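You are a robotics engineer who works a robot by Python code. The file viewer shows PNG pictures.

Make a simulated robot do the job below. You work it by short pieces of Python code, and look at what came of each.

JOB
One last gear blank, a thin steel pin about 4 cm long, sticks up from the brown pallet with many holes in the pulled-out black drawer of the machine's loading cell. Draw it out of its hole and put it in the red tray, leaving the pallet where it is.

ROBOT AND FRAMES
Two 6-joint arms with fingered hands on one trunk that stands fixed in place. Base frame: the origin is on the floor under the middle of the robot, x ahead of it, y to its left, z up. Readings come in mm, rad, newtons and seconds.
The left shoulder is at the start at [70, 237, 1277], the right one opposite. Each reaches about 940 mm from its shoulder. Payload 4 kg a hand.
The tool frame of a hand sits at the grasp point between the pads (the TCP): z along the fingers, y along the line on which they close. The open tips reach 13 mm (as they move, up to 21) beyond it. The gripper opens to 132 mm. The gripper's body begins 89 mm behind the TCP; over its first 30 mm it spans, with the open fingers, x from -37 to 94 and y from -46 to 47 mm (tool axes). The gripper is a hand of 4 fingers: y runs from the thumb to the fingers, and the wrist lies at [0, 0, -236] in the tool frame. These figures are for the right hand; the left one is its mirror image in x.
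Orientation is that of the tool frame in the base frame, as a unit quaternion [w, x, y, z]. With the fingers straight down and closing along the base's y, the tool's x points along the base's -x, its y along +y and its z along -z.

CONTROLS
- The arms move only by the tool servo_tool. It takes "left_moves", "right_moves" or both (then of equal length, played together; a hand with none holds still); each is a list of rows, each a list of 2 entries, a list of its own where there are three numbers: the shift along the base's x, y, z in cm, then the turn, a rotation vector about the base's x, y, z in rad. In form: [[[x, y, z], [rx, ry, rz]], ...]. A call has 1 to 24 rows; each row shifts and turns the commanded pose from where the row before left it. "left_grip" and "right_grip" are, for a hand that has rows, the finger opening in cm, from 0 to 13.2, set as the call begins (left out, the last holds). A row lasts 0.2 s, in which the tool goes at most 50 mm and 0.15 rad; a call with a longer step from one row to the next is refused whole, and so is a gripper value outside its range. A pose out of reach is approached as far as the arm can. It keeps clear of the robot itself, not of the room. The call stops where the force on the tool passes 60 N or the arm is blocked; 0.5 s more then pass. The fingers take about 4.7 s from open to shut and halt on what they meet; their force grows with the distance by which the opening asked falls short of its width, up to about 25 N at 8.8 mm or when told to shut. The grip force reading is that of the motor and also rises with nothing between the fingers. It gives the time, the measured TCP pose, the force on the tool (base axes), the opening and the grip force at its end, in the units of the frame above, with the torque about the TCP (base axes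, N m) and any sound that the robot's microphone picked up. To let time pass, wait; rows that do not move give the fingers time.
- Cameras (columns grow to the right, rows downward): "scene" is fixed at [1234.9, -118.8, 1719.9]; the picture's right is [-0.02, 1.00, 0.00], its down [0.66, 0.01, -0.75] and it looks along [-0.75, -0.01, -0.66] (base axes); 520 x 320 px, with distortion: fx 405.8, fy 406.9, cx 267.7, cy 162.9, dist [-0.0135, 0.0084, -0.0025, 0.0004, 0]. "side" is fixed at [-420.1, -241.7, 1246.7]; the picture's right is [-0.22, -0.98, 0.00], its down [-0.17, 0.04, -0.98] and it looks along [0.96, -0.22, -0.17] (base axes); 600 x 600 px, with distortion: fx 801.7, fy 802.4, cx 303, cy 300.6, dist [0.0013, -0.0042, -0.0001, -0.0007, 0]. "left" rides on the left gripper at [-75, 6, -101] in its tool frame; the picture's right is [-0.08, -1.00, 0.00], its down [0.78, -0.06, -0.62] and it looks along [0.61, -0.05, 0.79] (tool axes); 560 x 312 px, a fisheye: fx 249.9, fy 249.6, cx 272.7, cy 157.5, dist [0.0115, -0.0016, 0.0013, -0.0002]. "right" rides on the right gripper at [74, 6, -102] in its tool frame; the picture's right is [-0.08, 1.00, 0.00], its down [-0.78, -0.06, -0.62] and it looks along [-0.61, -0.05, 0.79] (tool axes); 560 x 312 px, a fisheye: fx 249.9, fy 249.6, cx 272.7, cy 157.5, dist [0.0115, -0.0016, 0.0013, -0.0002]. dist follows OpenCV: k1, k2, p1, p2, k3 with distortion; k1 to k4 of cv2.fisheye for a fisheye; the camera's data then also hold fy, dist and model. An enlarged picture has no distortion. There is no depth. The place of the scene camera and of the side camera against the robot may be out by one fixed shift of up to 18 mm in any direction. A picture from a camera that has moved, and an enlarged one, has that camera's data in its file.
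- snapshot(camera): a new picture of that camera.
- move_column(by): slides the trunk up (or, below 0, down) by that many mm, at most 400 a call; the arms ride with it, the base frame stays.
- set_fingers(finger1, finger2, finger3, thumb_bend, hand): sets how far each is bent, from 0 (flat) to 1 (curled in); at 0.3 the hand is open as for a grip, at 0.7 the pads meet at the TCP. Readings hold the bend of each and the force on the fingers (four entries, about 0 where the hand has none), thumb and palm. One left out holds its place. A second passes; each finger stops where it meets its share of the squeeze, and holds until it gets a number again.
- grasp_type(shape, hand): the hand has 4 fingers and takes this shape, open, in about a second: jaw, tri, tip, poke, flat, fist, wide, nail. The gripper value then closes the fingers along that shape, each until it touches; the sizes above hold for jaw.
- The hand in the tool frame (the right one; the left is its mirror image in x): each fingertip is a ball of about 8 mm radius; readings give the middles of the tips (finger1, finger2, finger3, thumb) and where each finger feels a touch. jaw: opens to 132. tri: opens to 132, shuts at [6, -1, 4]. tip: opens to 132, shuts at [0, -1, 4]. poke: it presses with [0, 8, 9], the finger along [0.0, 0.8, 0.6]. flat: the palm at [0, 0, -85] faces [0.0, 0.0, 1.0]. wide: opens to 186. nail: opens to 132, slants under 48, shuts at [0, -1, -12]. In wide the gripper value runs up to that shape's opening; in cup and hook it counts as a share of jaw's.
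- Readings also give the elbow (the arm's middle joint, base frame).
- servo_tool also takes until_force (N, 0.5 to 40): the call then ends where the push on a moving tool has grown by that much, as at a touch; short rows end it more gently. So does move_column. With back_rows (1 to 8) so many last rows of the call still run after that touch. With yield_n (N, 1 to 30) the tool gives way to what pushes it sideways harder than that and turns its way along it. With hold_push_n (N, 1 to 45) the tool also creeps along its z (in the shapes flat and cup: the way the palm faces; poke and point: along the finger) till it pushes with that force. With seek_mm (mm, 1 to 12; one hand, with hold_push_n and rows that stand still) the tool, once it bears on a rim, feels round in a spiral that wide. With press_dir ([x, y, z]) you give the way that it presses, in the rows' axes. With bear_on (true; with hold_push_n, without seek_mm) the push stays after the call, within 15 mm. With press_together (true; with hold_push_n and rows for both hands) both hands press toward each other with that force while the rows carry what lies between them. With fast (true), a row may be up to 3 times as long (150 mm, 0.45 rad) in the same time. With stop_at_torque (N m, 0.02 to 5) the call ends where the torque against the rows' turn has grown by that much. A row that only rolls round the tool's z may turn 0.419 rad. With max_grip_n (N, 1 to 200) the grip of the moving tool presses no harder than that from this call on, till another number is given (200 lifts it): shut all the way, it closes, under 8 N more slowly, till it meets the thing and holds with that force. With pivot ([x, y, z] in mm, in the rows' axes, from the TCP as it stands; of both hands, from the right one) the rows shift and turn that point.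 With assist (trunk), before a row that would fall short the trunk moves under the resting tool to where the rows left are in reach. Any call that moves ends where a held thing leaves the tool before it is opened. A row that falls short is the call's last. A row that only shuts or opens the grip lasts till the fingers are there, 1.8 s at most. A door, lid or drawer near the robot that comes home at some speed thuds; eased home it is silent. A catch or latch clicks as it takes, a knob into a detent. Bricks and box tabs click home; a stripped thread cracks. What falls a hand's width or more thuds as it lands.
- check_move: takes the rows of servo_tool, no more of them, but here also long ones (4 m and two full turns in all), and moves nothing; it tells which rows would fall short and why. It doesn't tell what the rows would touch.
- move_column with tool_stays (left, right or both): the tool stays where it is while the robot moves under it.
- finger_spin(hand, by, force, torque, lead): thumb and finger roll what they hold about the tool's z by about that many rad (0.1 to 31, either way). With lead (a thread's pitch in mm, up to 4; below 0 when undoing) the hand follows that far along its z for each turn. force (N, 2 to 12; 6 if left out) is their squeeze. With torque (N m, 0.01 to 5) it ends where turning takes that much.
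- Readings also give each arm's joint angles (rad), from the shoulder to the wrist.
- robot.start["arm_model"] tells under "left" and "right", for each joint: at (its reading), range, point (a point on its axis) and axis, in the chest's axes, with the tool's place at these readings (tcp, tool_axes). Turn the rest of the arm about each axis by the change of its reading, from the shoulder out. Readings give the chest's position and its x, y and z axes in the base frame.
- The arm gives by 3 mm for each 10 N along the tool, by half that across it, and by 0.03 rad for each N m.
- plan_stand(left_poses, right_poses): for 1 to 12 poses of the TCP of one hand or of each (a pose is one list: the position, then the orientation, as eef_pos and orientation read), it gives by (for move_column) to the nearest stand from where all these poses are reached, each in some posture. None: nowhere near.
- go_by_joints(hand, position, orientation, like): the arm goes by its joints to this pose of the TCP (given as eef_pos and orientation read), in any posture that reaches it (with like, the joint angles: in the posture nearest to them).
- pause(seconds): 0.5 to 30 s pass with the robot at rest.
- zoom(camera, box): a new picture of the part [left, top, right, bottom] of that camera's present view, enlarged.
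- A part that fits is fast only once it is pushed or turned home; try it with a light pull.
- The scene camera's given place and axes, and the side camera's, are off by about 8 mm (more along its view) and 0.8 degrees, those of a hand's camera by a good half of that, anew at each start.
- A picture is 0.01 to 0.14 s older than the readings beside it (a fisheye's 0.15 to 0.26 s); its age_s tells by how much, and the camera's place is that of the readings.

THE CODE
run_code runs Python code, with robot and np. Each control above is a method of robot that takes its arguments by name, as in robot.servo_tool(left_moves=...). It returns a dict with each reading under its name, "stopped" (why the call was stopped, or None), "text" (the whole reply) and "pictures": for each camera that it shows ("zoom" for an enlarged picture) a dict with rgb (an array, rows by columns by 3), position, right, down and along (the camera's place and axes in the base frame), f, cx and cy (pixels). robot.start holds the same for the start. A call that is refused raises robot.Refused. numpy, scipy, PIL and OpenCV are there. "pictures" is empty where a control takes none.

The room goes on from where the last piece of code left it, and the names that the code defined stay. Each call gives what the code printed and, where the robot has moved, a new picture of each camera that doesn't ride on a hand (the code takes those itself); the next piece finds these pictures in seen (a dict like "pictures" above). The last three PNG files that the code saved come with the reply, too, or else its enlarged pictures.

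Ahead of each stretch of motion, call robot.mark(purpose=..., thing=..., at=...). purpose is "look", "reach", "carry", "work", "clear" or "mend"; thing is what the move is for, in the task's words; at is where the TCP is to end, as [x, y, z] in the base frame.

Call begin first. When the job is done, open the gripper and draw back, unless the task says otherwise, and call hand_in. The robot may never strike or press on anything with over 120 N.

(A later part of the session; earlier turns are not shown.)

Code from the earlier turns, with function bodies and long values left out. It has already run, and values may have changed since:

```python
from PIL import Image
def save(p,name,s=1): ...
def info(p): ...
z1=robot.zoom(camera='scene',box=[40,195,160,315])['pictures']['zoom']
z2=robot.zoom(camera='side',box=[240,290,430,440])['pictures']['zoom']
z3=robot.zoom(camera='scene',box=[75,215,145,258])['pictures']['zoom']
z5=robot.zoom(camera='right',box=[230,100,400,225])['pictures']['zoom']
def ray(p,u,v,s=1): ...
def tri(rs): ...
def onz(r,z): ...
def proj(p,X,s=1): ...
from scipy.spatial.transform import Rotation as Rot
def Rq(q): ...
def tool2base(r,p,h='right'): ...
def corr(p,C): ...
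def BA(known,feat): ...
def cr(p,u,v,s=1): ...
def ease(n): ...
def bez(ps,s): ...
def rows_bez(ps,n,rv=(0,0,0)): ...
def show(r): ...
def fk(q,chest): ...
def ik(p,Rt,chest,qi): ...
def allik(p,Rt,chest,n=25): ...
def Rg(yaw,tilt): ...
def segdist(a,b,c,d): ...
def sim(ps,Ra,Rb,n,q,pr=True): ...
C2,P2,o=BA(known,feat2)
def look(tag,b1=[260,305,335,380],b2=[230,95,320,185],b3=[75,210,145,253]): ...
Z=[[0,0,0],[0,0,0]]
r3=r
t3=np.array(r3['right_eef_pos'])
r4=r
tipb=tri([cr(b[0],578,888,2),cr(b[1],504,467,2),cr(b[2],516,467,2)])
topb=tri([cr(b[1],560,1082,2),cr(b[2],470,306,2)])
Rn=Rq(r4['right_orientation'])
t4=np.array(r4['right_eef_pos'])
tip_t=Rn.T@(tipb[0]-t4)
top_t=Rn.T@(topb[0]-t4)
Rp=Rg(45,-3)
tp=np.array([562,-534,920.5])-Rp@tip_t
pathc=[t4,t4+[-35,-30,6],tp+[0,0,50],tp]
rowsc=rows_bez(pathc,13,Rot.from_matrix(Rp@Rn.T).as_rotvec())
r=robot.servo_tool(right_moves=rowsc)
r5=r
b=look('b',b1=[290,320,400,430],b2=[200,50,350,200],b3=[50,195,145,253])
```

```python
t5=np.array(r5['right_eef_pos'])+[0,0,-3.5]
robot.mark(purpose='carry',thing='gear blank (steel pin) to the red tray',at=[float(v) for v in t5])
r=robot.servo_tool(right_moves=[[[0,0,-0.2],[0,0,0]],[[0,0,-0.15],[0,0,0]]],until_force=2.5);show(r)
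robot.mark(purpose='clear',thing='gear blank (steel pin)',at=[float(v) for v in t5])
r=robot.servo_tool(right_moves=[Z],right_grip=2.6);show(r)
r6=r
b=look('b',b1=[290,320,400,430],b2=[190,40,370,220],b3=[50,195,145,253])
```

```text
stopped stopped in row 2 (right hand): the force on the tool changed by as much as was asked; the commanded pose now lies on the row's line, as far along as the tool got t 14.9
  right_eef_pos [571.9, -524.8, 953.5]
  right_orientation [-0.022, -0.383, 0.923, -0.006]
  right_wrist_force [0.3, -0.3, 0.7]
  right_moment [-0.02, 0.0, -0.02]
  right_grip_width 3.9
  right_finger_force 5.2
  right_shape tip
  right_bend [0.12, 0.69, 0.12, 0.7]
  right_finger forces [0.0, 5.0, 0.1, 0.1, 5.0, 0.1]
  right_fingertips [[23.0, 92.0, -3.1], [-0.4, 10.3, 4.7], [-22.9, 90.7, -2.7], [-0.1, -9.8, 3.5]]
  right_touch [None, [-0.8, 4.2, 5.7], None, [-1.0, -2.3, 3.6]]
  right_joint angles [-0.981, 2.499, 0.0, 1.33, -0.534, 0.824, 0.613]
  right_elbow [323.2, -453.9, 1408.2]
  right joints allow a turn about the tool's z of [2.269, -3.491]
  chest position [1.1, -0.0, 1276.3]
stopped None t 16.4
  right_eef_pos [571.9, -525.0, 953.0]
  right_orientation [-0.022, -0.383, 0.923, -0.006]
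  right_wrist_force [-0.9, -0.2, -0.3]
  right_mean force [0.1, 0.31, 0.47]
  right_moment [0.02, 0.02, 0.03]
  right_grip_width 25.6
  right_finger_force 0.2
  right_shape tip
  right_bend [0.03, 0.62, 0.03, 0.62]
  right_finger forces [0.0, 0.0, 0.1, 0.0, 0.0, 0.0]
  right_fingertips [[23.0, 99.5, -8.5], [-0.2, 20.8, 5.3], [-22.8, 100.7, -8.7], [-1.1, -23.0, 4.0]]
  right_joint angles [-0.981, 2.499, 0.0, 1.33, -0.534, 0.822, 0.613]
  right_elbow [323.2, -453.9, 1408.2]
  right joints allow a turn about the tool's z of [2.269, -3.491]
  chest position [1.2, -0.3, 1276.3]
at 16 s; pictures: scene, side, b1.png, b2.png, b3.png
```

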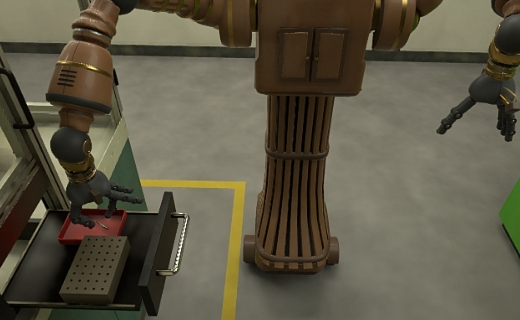

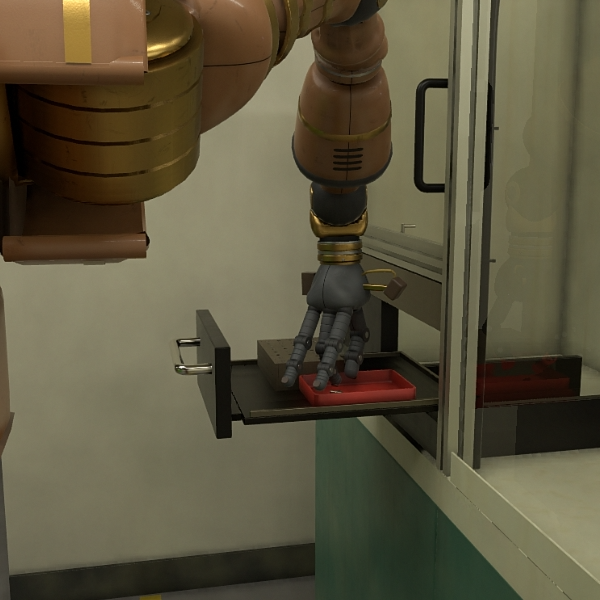

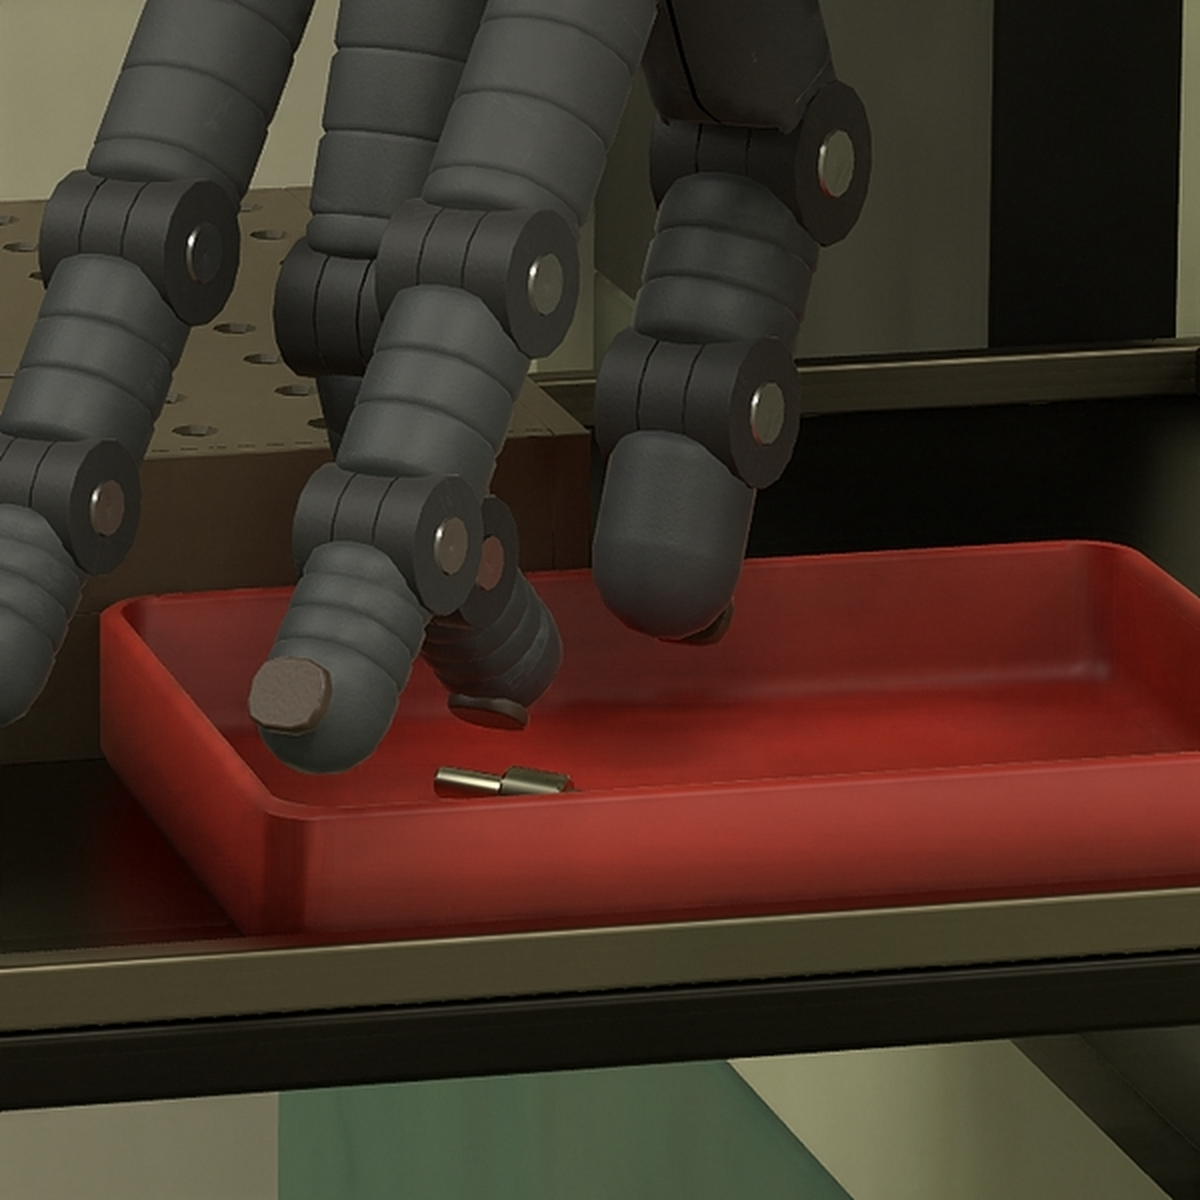

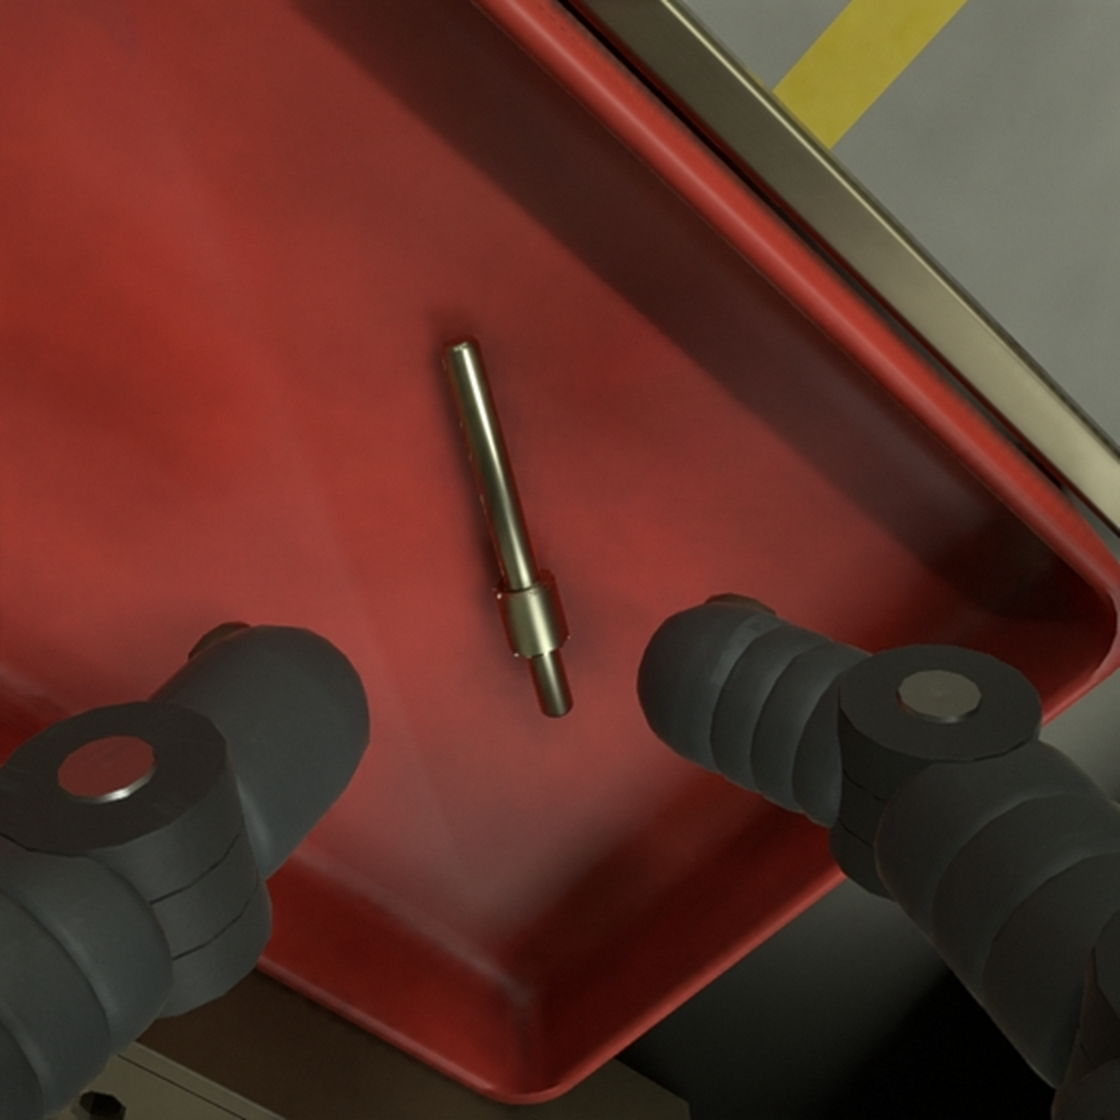

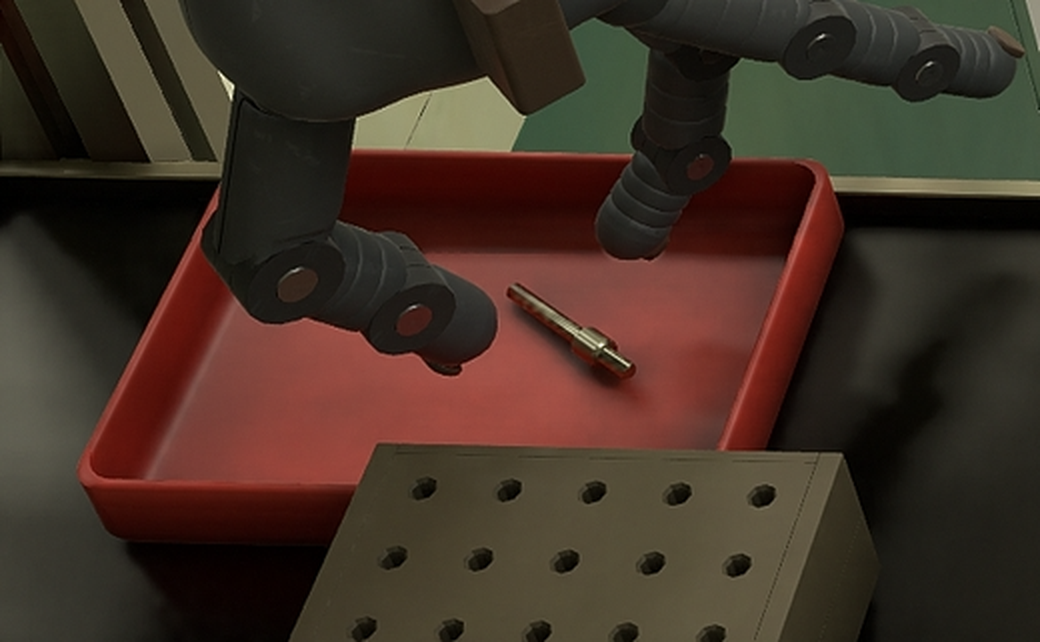

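```python
t6=np.array(r6['right_eef_pos']);R6=Rq(r6['right_orientation'])
te=np.array([500,-500,1110.])
pathe=[t6,t6+[0,3,80],te]
sim(pathe,R6,R6,10,np.array(r6['right_joint angles']))
rowse=rows_bez(pathe,10)
c=robot.check_move(right_moves=rowse);print(c['text'])
assert 'every row is in reach' in c['text']
robot.mark(purpose='clear',thing='red tray',at=[float(v) for v in te])
r=robot.servo_tool(right_moves=rowse,right_grip=8.0);show(r)
e1=robot.zoom(camera='scene',box=[40,195,160,315])['pictures']['zoom']
e2=robot.zoom(camera='side',box=[240,290,430,440])['pictures']['zoom']
Image.fromarray(np.hstack([z1['rgb'],e1['rgb']])).save('e1.png')
Image.fromarray(np.hstack([z2['rgb'],e2['rgb']])).save('e2.png')
save(robot.zoom(camera='scene',box=[50,195,145,253])['pictures']['zoom'],'e3.png',2)
```

```text
[ 572. -525.  957.] [-0.97  2.5   0.    1.34 -0.54  0.83  0.62] 0.0 elb [ 325. -452. 1413.] arm-handle 104 arm-post 141 cam-post 70 cam-handle 141
[ 571. -524.  970.] [-0.94  2.49  0.    1.35 -0.56  0.85  0.63] 0.0 elb [ 319. -454. 1420.] arm-handle 104 arm-post 140 cam-post 71 cam-handle 130
[ 569. -523.  987.] [-0.89  2.48  0.    1.38 -0.59  0.87  0.65] 0.0 elb [ 310. -457. 1431.] arm-handle 105 arm-post 140 cam-post 71 cam-handle 115
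[ 563. -521. 1009.] [-0.82  2.47  0.    1.41 -0.63  0.91  0.68] 0.0 elb [ 297. -461. 1444.] arm-handle 105 arm-post 139 cam-post 72 cam-handle 98
[ 554. -517. 1032.] [-0.74  2.44  0.    1.46 -0.68  0.95  0.72] 0.0 elb [ 280. -467. 1458.] arm-handle 106 arm-post 139 cam-post 74 cam-handle 85
[ 542. -513. 1055.] [-0.66  2.42  0.    1.52 -0.74  0.99  0.76] 0.0 elb [ 259. -475. 1470.] arm-handle 109 arm-post 139 cam-post 78 cam-handle 80
[ 528. -509. 1077.] [-0.57  2.38  0.    1.58 -0.79  1.03  0.81] 0.0 elb [ 237. -483. 1480.] arm-handle 112 arm-post 141 cam-post 84 cam-handle 86
[ 514. -504. 1094.] [-0.49  2.35  0.    1.63 -0.84  1.08  0.85] 0.0 elb [ 217. -491. 1485.] arm-handle 117 arm-post 143 cam-post 92 cam-handle 98
[ 504. -501. 1106.] [-0.43  2.33  0.    1.67 -0.88  1.11  0.88] 0.0 elb [ 202. -497. 1487.] arm-handle 122 arm-post 145 cam-post 99 cam-handle 108
[ 500. -500. 1110.] [-0.41  2.32  0.    1.69 -0.89  1.12  0.89] 0.0 elb [ 196. -500. 1488.] arm-handle 124 arm-post 146 cam-post 102 cam-handle 112
every row is in reach
right fingertips at the last pose, as now bent (base frame): [[412.0, -446.0, 1122.0], [484.0, -486.0, 1106.0], [445.0, -414.0, 1120.0], [515.0, -516.0, 1107.0]]
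stopped None t 18.8
  right_eef_pos [500.3, -500.9, 1111.0]
  right_orientation [-0.021, -0.384, 0.923, -0.007]
  right_wrist_force [0.1, -1.0, 0.6]
  right_moment [0.0, 0.01, 0.02]
  right_grip_width 79.4
  right_finger_force 0.1
  right_shape tip
  right_bend [0.03, 0.46, 0.03, 0.47]
  right_finger forces [0.1, 0.1, 0.0, 0.1, 0.0, 0.1]
  right_fingertips [[23.0, 99.5, -8.5], [0.1, 47.7, 5.0], [-22.8, 100.7, -8.7], [-0.1, -50.2, 4.4]]
  right_joint angles [-0.405, 2.316, 0.0, 1.686, -0.894, 1.124, 0.89]
  right_elbow [193.8, -501.9, 1489.2]
  right joints allow a turn about the tool's z of [2.094, -3.84]
  chest position [1.3, -0.1, 1276.3]
at 19 s; pictures: scene, side, e1.png, e2.png, e3.png
```

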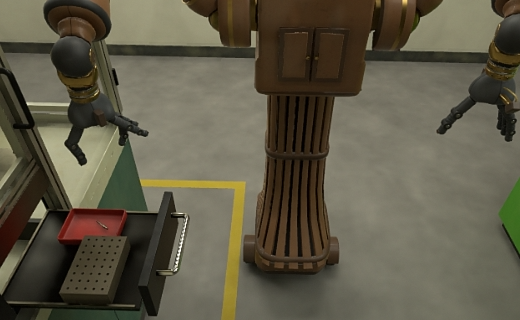

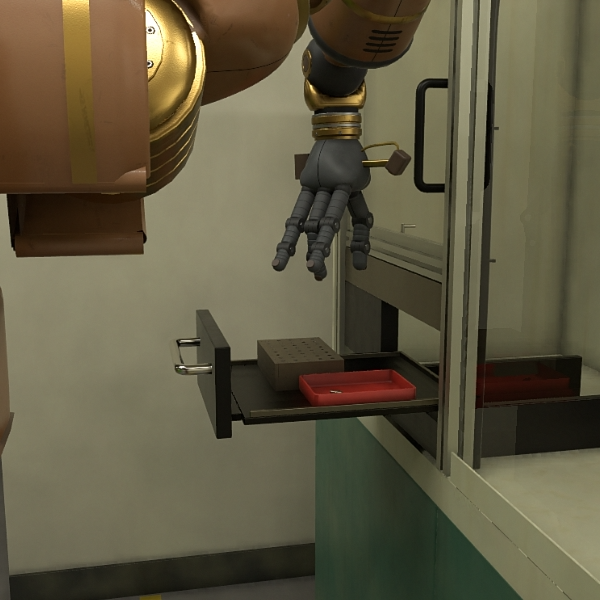

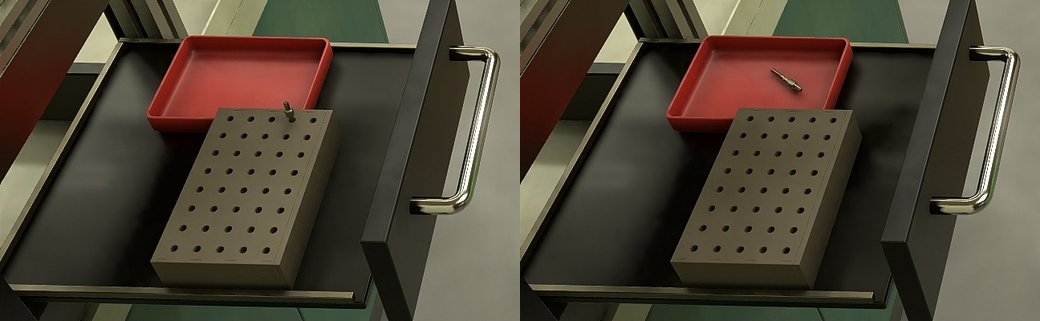

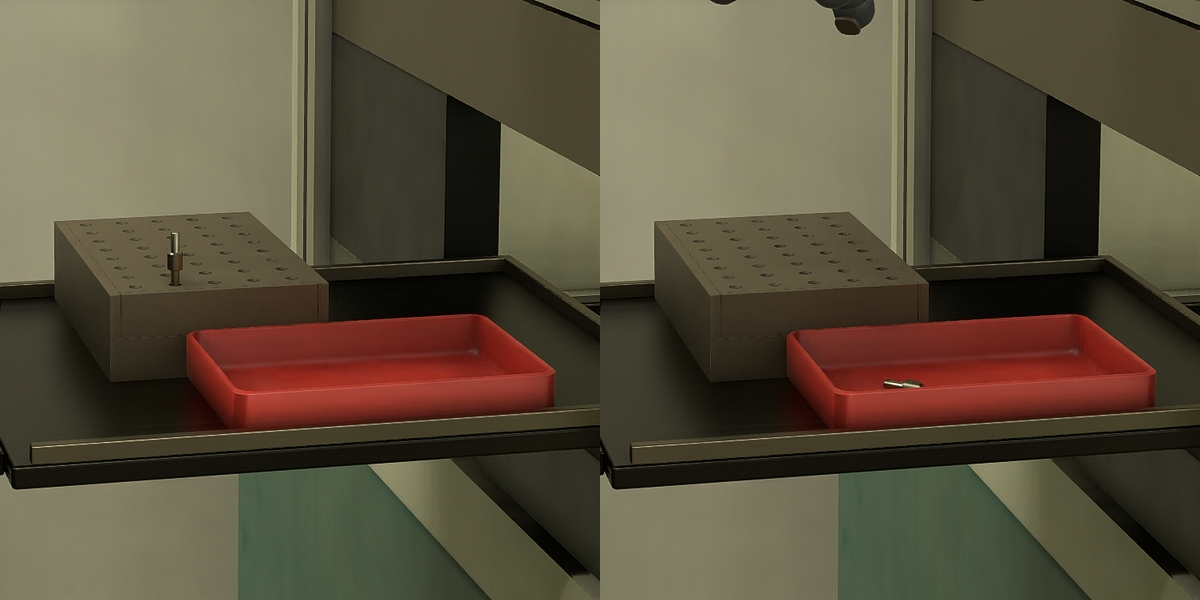

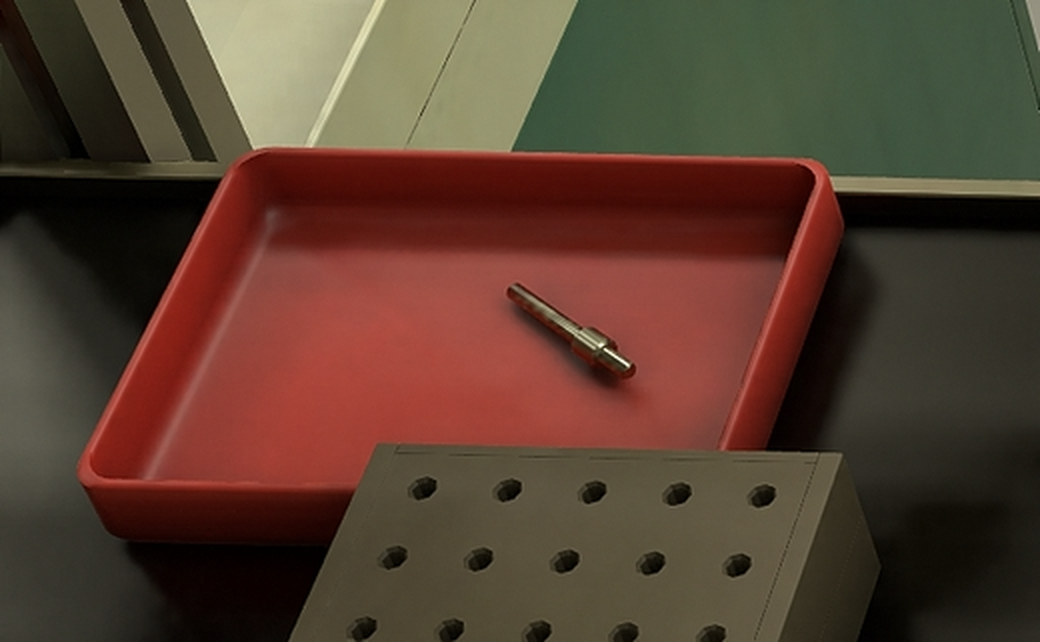

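Request:
hand_in()

```text
Handed in.
```

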